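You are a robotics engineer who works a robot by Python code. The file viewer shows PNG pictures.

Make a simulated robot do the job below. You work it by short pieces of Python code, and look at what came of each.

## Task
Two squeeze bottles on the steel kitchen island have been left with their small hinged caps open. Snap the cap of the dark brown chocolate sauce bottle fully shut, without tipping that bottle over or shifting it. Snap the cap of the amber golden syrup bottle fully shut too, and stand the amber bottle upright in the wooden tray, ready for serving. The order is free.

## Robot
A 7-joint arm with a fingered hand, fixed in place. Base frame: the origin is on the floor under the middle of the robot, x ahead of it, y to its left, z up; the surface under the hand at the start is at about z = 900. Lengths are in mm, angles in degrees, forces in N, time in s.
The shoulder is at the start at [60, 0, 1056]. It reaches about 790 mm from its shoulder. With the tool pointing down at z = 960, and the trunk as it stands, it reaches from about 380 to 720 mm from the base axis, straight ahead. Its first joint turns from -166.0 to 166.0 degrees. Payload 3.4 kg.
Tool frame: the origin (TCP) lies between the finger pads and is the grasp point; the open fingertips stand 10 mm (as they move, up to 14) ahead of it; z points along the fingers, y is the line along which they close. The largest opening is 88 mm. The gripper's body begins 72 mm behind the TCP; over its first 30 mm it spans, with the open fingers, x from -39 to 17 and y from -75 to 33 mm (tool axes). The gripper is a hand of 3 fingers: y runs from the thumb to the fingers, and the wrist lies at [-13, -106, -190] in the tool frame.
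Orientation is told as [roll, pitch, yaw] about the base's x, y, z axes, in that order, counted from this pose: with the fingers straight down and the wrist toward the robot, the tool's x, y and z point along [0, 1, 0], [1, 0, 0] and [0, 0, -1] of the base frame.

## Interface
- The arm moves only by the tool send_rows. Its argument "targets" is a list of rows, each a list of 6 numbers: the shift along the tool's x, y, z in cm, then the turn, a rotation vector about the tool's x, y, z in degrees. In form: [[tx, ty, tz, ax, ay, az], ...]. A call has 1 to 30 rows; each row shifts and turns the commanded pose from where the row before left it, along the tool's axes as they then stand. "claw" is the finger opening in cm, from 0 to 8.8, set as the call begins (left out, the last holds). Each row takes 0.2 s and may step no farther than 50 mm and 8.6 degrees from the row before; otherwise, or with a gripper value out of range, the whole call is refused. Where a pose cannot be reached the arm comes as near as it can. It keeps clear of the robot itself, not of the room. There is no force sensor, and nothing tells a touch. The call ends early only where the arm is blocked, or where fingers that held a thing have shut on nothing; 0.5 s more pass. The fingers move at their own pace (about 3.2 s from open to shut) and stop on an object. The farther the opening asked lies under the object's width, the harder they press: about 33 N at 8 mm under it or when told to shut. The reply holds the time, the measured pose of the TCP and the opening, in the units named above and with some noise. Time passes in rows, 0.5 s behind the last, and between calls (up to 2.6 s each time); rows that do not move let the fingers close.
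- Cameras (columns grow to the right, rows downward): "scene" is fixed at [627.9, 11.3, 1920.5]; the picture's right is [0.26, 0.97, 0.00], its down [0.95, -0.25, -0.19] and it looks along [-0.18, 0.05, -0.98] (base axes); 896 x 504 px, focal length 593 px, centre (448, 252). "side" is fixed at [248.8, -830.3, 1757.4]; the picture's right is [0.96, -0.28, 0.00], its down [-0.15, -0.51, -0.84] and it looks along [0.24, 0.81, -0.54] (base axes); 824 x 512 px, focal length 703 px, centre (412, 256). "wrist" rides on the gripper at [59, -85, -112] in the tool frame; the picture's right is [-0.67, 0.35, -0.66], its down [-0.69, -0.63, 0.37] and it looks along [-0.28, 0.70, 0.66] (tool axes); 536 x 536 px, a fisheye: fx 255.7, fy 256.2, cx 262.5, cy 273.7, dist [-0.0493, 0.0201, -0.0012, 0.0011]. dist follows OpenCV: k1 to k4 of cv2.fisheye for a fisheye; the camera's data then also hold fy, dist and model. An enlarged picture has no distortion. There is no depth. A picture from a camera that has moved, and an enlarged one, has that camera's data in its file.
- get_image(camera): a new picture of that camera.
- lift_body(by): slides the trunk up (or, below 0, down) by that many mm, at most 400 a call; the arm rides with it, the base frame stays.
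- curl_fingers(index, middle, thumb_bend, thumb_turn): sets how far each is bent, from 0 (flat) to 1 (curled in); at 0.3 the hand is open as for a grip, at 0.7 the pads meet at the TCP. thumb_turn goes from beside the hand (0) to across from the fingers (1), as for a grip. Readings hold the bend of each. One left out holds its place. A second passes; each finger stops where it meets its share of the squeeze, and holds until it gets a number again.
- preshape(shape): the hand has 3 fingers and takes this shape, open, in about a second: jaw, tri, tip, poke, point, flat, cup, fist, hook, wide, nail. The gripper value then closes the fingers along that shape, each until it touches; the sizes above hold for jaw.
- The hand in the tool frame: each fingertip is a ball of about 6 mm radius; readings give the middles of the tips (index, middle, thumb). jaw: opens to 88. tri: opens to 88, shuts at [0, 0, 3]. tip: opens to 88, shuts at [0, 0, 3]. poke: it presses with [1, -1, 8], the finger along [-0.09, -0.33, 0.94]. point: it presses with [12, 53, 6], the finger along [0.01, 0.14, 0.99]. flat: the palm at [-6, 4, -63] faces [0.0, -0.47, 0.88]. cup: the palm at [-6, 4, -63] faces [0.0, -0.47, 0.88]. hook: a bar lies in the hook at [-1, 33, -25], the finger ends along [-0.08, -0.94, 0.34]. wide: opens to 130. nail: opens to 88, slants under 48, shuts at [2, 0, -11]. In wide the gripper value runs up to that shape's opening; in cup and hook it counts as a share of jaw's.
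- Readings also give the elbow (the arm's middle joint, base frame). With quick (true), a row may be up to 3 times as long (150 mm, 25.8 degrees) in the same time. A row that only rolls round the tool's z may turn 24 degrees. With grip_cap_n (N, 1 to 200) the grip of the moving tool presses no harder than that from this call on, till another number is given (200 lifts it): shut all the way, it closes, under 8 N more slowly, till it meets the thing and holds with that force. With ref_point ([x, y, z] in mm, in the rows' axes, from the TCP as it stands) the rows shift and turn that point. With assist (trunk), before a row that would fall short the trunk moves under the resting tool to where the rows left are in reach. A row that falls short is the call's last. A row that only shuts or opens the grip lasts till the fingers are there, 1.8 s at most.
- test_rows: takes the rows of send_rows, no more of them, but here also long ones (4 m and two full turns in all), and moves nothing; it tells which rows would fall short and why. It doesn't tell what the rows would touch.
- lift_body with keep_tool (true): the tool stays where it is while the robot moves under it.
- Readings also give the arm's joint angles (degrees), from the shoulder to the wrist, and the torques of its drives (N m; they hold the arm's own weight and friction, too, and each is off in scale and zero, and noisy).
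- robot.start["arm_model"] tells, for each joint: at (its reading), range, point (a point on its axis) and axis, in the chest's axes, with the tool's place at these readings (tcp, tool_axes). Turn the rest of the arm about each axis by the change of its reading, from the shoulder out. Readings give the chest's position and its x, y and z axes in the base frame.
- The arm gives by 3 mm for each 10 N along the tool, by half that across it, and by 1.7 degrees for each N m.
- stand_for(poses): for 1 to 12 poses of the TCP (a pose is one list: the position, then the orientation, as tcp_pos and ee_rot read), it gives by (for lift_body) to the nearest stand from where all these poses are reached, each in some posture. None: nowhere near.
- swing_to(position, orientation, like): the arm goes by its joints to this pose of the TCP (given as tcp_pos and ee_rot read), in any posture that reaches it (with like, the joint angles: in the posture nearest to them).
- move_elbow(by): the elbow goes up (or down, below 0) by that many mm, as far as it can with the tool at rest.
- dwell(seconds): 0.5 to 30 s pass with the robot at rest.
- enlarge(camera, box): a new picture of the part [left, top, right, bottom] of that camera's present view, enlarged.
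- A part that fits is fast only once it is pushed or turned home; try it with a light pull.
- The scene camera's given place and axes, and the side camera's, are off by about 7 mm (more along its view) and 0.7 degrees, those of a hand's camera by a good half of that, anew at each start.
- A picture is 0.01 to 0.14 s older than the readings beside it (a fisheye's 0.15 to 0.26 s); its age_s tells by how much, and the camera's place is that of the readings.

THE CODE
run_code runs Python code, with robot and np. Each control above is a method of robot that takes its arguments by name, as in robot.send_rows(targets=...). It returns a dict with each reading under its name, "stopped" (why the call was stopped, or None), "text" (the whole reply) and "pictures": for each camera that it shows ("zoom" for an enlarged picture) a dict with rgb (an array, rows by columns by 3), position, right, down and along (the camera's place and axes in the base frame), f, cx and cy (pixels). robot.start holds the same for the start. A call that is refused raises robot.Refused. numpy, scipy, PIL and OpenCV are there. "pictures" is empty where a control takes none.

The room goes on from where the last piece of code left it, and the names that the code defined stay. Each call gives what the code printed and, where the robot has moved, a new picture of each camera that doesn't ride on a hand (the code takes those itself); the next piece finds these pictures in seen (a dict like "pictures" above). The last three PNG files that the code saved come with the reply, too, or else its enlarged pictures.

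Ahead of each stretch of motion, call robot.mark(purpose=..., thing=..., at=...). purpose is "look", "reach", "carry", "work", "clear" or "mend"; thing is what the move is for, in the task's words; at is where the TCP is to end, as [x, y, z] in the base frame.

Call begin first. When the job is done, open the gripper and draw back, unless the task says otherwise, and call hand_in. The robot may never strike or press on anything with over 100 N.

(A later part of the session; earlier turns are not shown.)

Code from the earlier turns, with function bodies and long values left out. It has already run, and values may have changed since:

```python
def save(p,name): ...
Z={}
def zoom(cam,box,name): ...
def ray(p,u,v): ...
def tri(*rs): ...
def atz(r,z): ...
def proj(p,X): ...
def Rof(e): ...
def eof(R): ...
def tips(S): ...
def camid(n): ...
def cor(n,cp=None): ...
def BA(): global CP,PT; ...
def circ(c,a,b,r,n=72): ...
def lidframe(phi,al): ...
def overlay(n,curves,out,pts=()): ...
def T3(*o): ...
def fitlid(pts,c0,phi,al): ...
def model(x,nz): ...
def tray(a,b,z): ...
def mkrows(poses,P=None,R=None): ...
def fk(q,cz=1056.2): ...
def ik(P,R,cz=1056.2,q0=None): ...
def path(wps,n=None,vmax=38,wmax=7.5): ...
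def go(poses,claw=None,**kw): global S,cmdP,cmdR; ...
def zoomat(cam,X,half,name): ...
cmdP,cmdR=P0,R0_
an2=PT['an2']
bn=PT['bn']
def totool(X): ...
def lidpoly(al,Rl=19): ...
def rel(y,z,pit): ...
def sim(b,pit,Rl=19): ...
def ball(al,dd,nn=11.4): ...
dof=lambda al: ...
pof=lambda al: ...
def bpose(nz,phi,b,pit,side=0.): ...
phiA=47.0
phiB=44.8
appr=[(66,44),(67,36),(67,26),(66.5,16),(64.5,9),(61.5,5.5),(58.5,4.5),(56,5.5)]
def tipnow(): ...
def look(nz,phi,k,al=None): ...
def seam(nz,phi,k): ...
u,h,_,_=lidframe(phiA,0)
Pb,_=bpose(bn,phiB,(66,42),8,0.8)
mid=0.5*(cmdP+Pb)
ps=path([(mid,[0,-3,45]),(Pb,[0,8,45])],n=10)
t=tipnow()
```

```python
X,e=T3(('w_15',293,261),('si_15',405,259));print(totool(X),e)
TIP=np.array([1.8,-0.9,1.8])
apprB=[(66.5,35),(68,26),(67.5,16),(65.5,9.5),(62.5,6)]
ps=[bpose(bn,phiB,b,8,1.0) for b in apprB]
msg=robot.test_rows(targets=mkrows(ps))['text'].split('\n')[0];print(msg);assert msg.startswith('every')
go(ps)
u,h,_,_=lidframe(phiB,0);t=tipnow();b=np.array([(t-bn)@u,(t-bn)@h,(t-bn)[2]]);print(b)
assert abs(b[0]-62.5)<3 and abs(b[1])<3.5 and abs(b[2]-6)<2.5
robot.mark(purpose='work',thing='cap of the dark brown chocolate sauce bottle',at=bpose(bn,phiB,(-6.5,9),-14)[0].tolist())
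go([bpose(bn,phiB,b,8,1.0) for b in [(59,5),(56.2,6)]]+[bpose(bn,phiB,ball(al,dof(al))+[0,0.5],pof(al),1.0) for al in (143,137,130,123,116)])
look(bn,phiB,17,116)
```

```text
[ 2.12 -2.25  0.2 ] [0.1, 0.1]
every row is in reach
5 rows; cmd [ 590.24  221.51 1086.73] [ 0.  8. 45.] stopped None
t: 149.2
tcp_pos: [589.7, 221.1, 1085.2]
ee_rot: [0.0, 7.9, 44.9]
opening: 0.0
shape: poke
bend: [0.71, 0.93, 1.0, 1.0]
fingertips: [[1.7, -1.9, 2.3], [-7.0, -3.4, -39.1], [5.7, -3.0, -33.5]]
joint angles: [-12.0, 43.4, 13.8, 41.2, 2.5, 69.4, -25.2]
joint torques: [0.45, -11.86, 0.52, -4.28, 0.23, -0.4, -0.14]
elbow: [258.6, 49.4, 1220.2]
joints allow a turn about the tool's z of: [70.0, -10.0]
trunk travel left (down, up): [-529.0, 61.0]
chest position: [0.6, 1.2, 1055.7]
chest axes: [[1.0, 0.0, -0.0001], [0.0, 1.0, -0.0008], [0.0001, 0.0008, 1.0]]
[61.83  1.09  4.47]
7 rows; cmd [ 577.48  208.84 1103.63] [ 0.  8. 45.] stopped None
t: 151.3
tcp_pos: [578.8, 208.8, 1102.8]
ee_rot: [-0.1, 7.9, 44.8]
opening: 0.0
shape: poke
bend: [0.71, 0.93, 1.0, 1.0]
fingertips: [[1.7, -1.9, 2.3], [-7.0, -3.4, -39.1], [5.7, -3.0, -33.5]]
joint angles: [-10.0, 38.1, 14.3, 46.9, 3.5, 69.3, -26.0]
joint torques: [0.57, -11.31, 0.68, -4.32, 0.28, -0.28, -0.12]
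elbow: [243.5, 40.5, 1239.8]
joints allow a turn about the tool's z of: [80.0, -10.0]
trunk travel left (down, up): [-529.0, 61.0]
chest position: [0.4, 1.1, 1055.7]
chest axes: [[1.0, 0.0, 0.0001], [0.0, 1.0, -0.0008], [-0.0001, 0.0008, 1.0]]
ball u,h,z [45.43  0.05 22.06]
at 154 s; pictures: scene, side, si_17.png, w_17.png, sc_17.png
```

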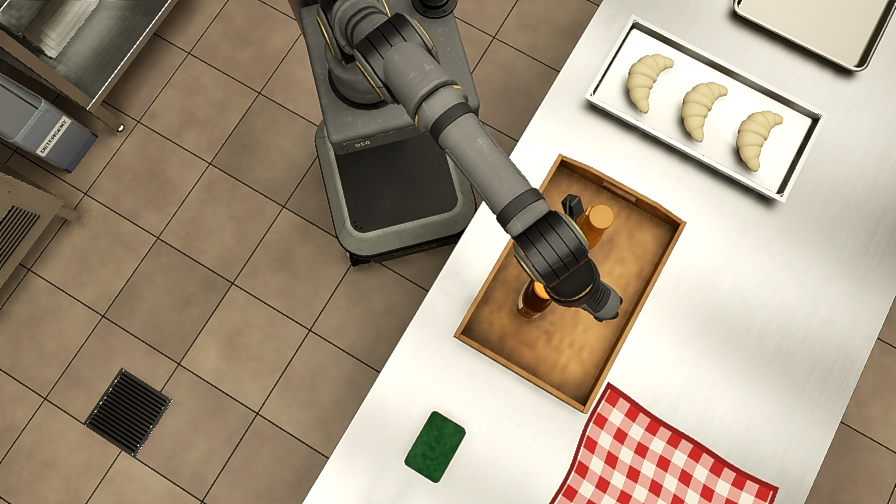

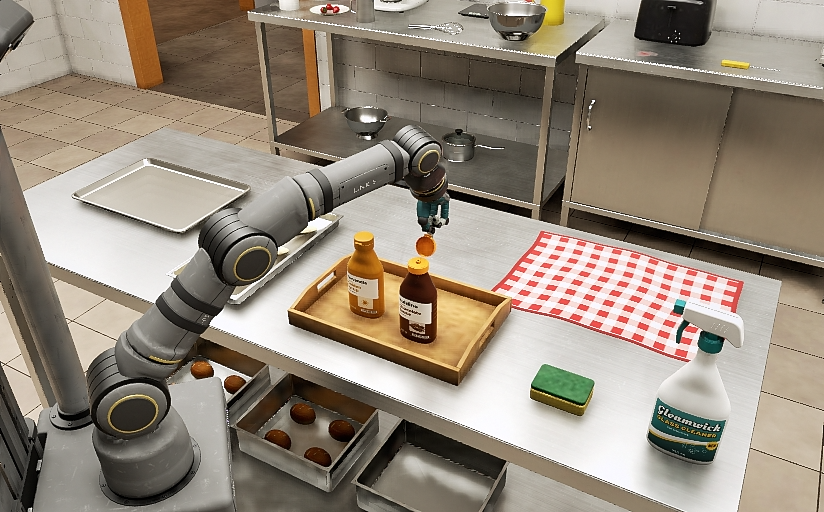

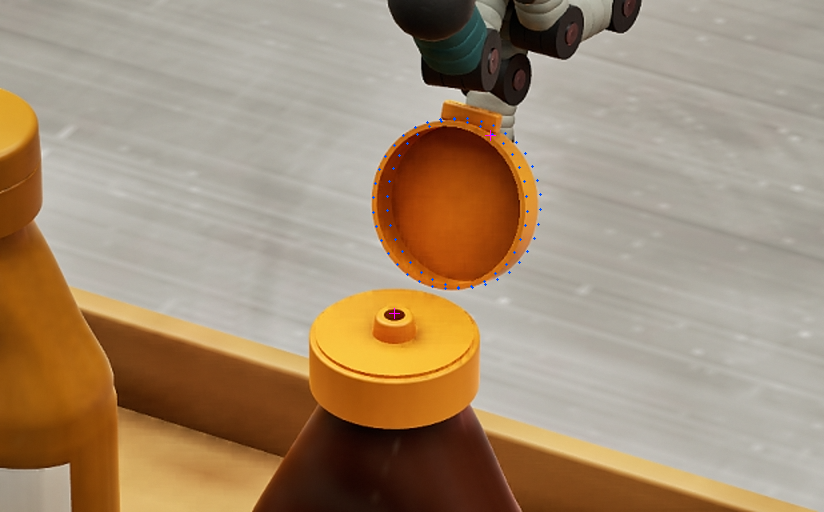

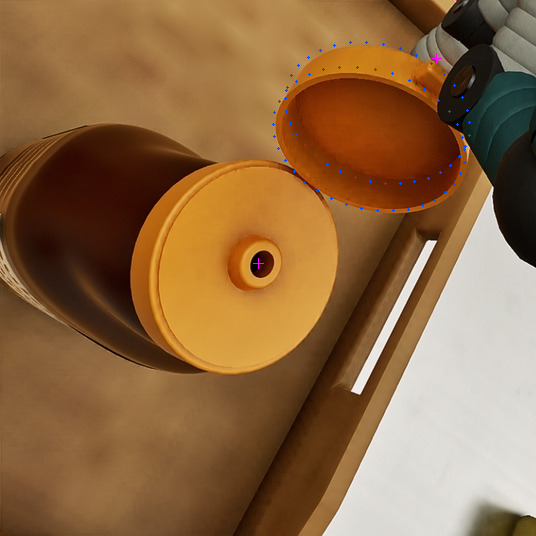

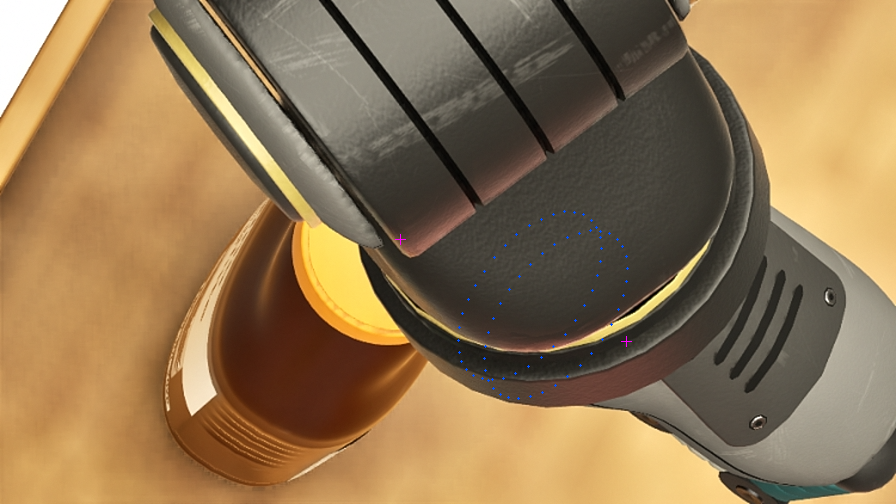

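```python
go([bpose(bn,phiB,ball(al,dof(al)-0.5),pof(al),1.0) for al in (109,100,90,80,70,60,50,40,31,24,20)])
t=tipnow();print(np.array([(t-bn)@u,(t-bn)@h,(t-bn)[2]]))
seam(bn,phiB,18)
```

```text
11 rows; cmd [ 543.02  174.61 1097.77] [  0.  -11.9  45. ] stopped None
t: 160.3
tcp_pos: [543.4, 173.2, 1096.0]
ee_rot: [-0.1, -11.9, 45.0]
opening: 0.0
shape: poke
bend: [0.71, 0.93, 1.0, 1.0]
fingertips: [[1.7, -1.9, 2.3], [-7.0, -3.4, -39.1], [5.7, -3.0, -33.5]]
joint angles: [7.9, 12.5, 19.5, 92.1, 35.7, 39.3, -55.9]
joint torques: [0.55, -7.75, 0.47, -4.44, 0.4, -0.3, -0.11]
elbow: [146.8, -1.5, 1303.5]
joints allow a turn about the tool's z of: [20.0, -70.0]
trunk travel left (down, up): [-529.0, 61.0]
chest position: [0.2, 1.0, 1055.4]
chest axes: [[1.0, 0.0, 0.0002], [0.0, 1.0, -0.0007], [-0.0002, 0.0007, 1.0]]
[-4.15 -0.27 14.97]
at 163 s; pictures: scene, side, si_18.png, w_18.png
```

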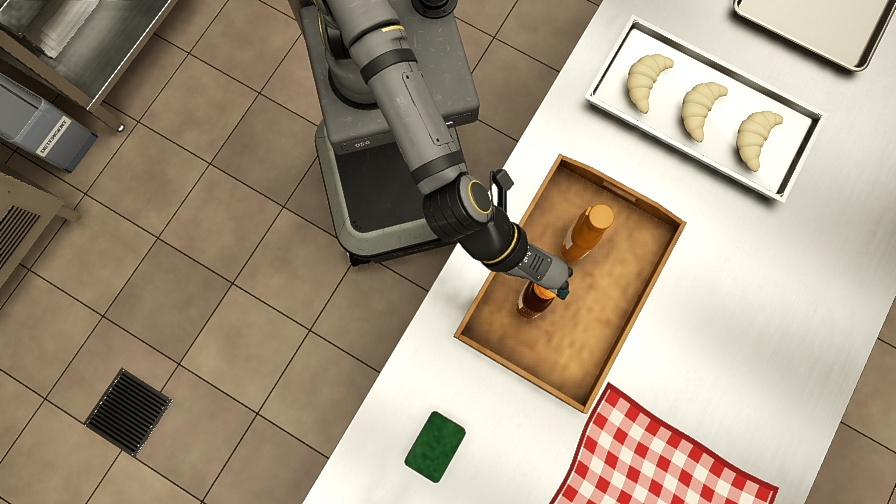

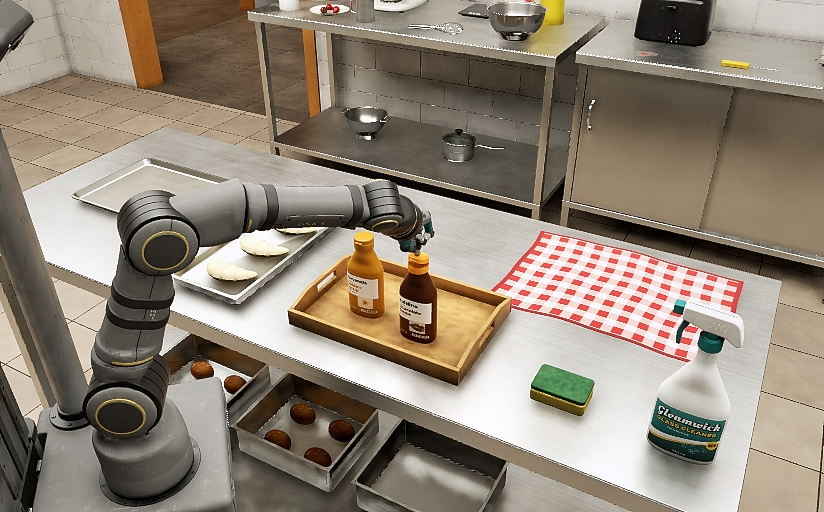

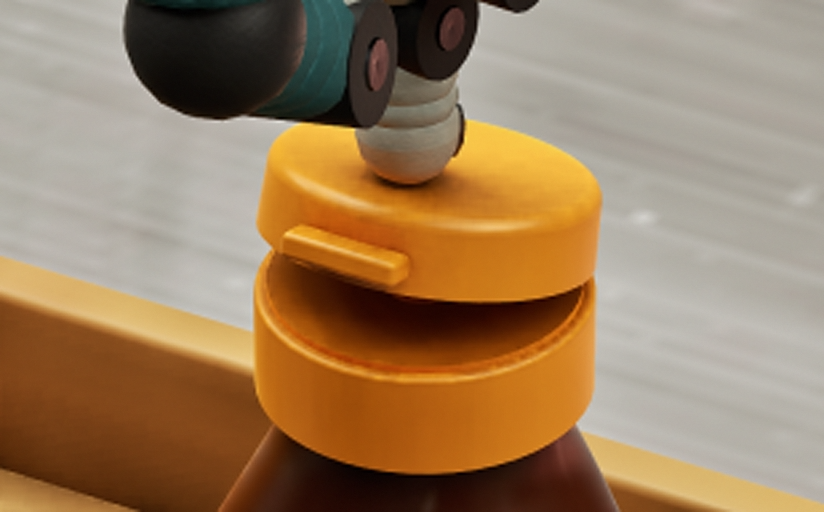

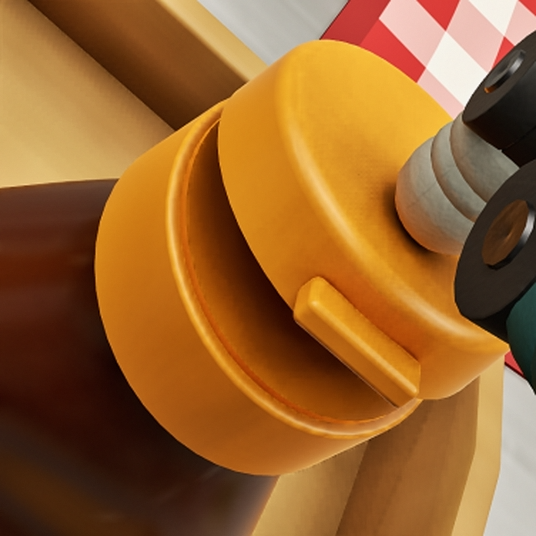

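```python
go([bpose(bn,phiB,b,-11.9,0.6) for b in [(-4.8,14.3),(-5.6,12),(-6.1,10),(-6.3,8),(-6.3,6.3),(-6.3,5.2)]])
t=tipnow();print(np.array([(t-bn)@u,(t-bn)@h,(t-bn)[2]]))
seam(bn,phiB,19)
```

```text
6 rows; cmd [ 541.26  172.3  1086.22] [ -0.  -11.9  45. ] stopped None
t: 167.5
tcp_pos: [541.5, 170.5, 1089.8]
ee_rot: [-0.2, -12.1, 45.1]
opening: 0.0
shape: poke
bend: [0.71, 0.93, 1.0, 1.0]
fingertips: [[2.4, 0.7, 2.0], [-7.0, -3.4, -39.1], [5.7, -3.0, -33.5]]
joint angles: [8.6, 12.3, 19.9, 93.9, 37.5, 38.2, -58.2]
joint torques: [1.19, -4.38, -0.55, -1.33, -0.5, 0.09, -0.25]
elbow: [148.5, -3.0, 1302.6]
joints allow a turn about the tool's z of: [20.0, -80.0]
trunk travel left (down, up): [-529.0, 61.0]
chest position: [-1.3, -0.1, 1055.7]
chest axes: [[1.0, 0.0, 0.0009], [0.0, 1.0, -0.0006], [-0.0009, 0.0006, 1.0]]
[-7.39 -0.85  8.77]
at 170 s; pictures: scene, side, si_19.png, w_19.png
```

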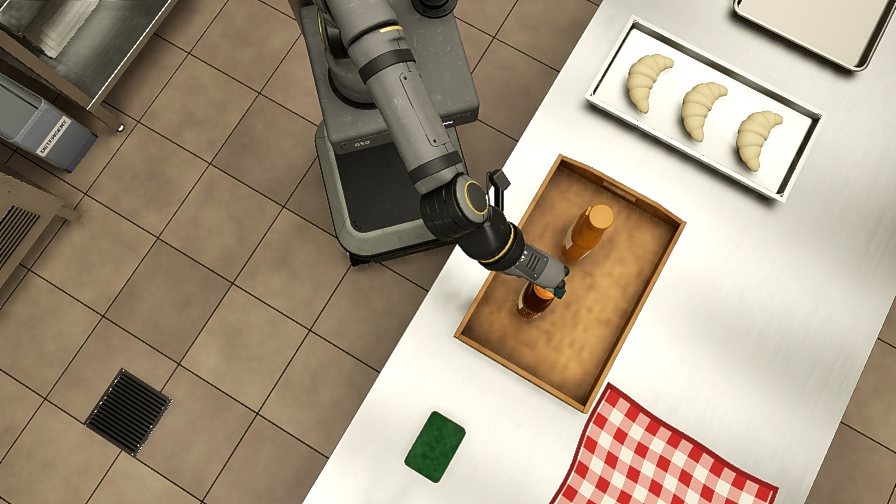

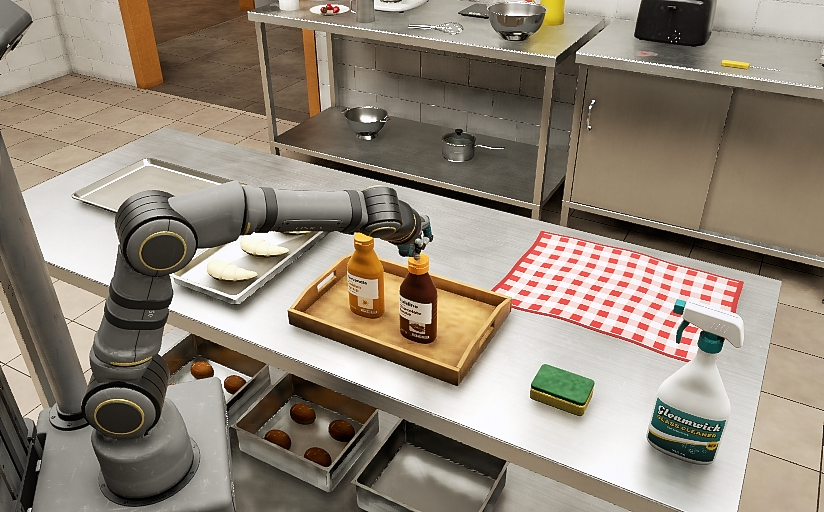

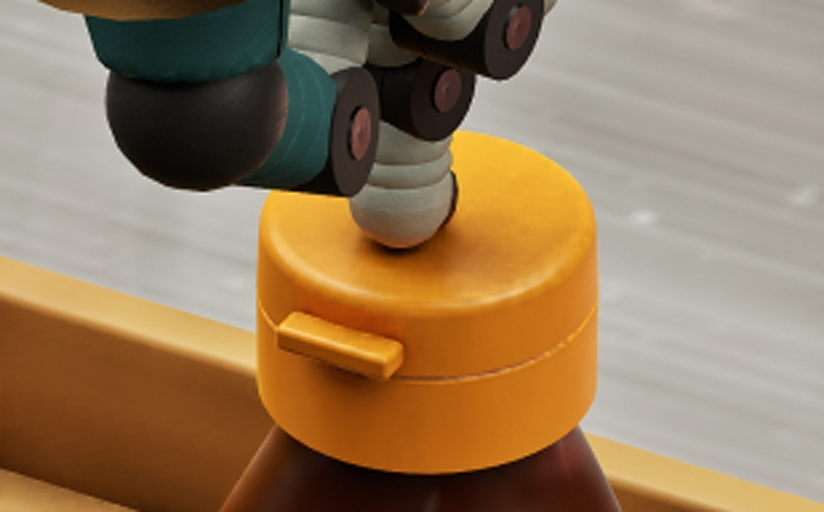

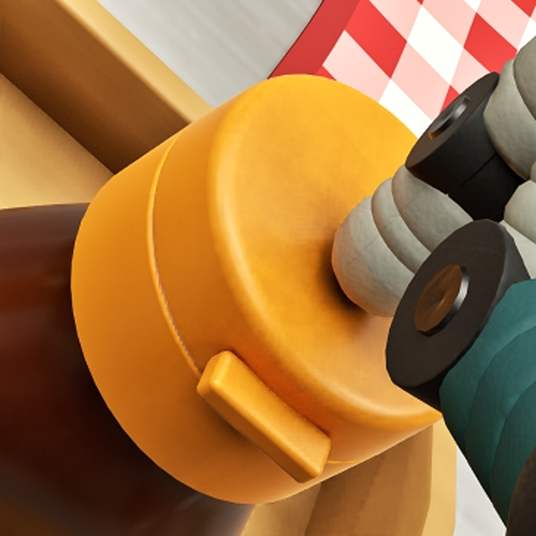

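```python
end=np.array([490.,120.,1200.])
robot.mark(purpose='clear',thing='dark brown chocolate sauce bottle',at=end.tolist())
ps=[bpose(bn,phiB,b,-11.9,0.6) for b in [(-6.4,7),(-6.5,9.5),(-6.5,14),(-6.5,22)]]
P0,R0_=cmdP,cmdR;cmdP,cmdR=ps[-1]
ps+=path([(cmdP+[-8,-8,45],[0,-8,45]),(end,[0,0,45])],n=7)
cmdP,cmdR=P0,R0_
go(ps)
S=robot.preshape(shape='jaw');print(S['opening'],S['shape'])
zoom('scene',[500,250,610,330],'sc_end')
zoom('side',[335,222,455,296],'si_endc')
zoom('side',[360,225,480,355],'si_end')
```

```text
11 rows; cmd [ 490.  120. 1200.] [ 0.  0. 45.] stopped None
t: 173.6
tcp_pos: [490.1, 119.8, 1198.6]
ee_rot: [0.0, 0.0, 45.1]
opening: 0.0
shape: poke
bend: [0.71, 0.93, 1.0, 1.0]
fingertips: [[1.2, 0.7, 3.2], [-7.0, -3.4, -39.1], [5.7, -3.0, -33.5]]
joint angles: [7.9, 6.6, 14.8, 75.4, 21.9, 69.3, -41.2]
joint torques: [0.58, -6.46, -0.14, -4.57, 0.41, -0.25, -0.04]
elbow: [125.4, 1.9, 1309.1]
joints allow a turn about the tool's z of: [120.0, -50.0]
trunk travel left (down, up): [-529.0, 61.0]
chest position: [-0.8, -0.0, 1055.6]
chest axes: [[1.0, 0.0, 0.0004], [0.0, 1.0, -0.0006], [-0.0004, 0.0006, 1.0]]
81.0 jaw
sc_end {'position': array([ 627.9,   11.3, 1920.5]), 'right': array([0.26, 0.97, 0.  ]), 'down': array([ 0.95, -0.25, -0.19]), 'along': array([-0.18,  0.05, -0.98]), 'f': 3734.8, 'cx': -226.1, 'cy': 12.6, 'age_s': 0.028} (504, 896, 3)
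si_endc {'position': array([ 248.8, -830.3, 1757.4]), 'right': array([ 0.96, -0.28,  0.  ]), 'down': array([-0.15, -0.51, -0.84]), 'along': array([ 0.24,  0.81, -0.54]), 'f': 4829.7, 'cx': 528.7, 'cy': 235.4, 'age_s': 0.021} (512, 824, 3)
si_end {'position': array([ 248.8, -830.3, 1757.4]), 'right': array([ 0.96, -0.28,  0.  ]), 'down': array([-0.15, -0.51, -0.84]), 'along': array([ 0.24,  0.81, -0.54]), 'f': 2770.1, 'cx': 380.5, 'cy': 122.1, 'age_s': 0.049} (512, 824, 3)
at 177 s; pictures: scene, side, sc_end.png, si_endc.png, si_end.png
```

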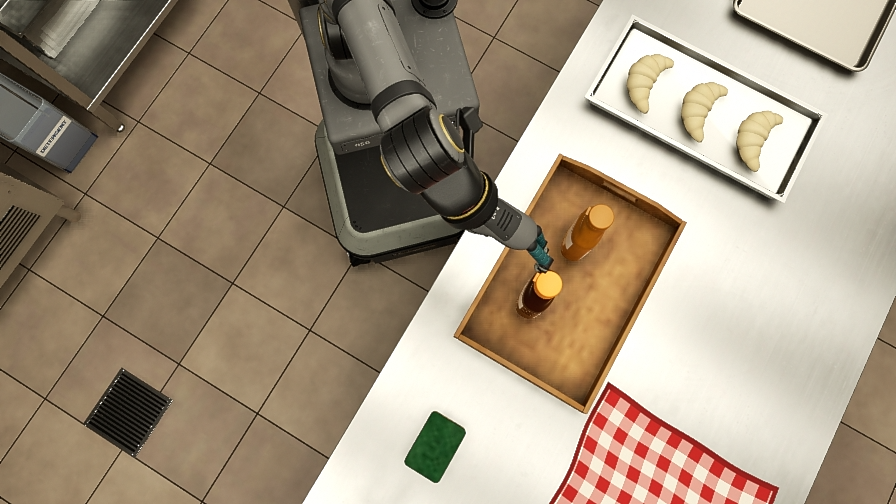

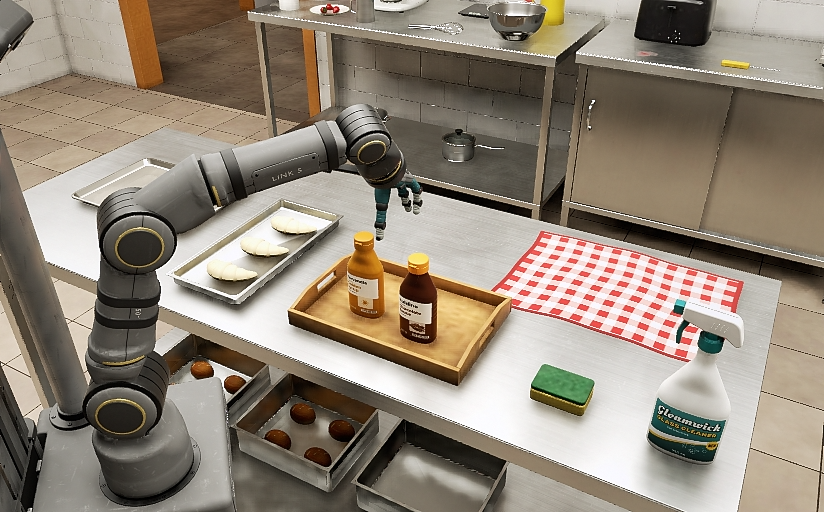

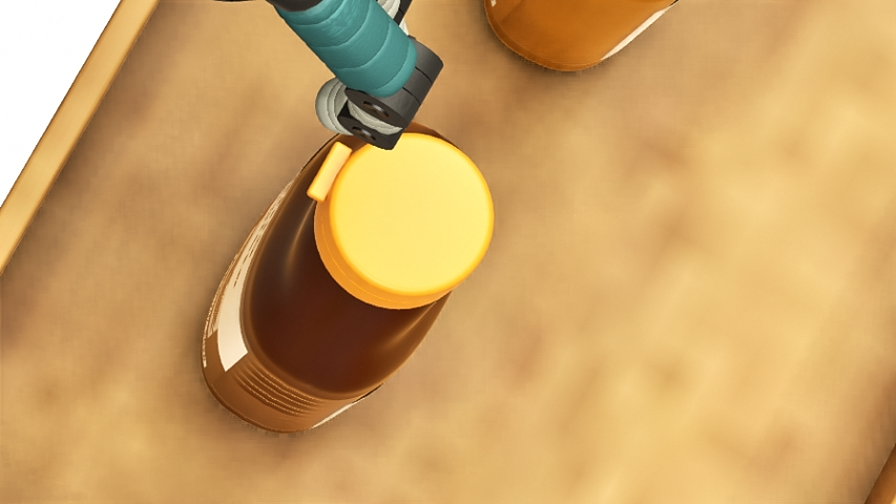

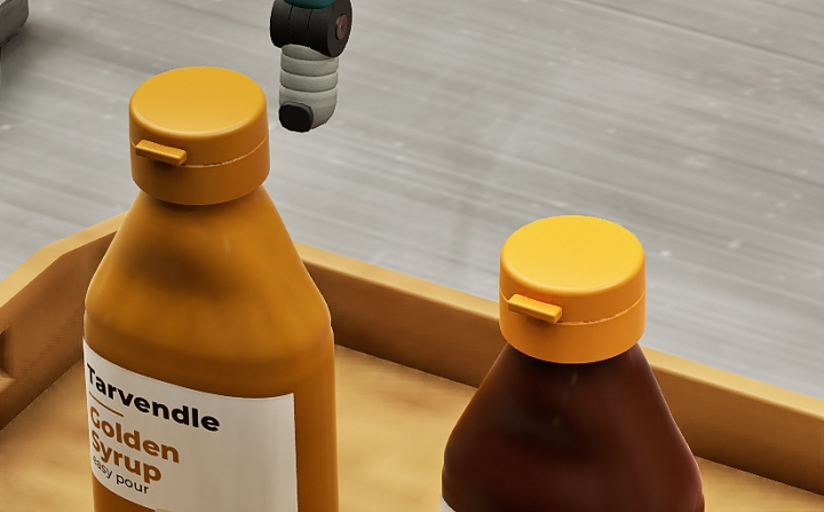

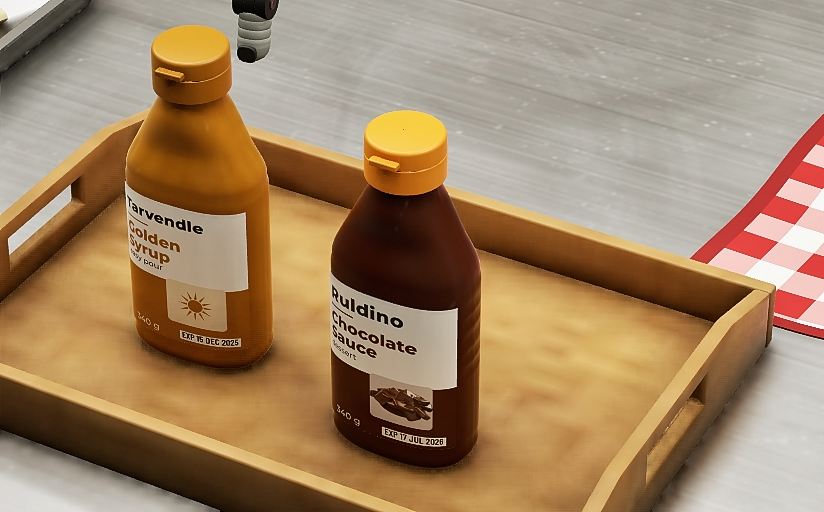

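Request:
hand_in()

```text
Handed in.
```

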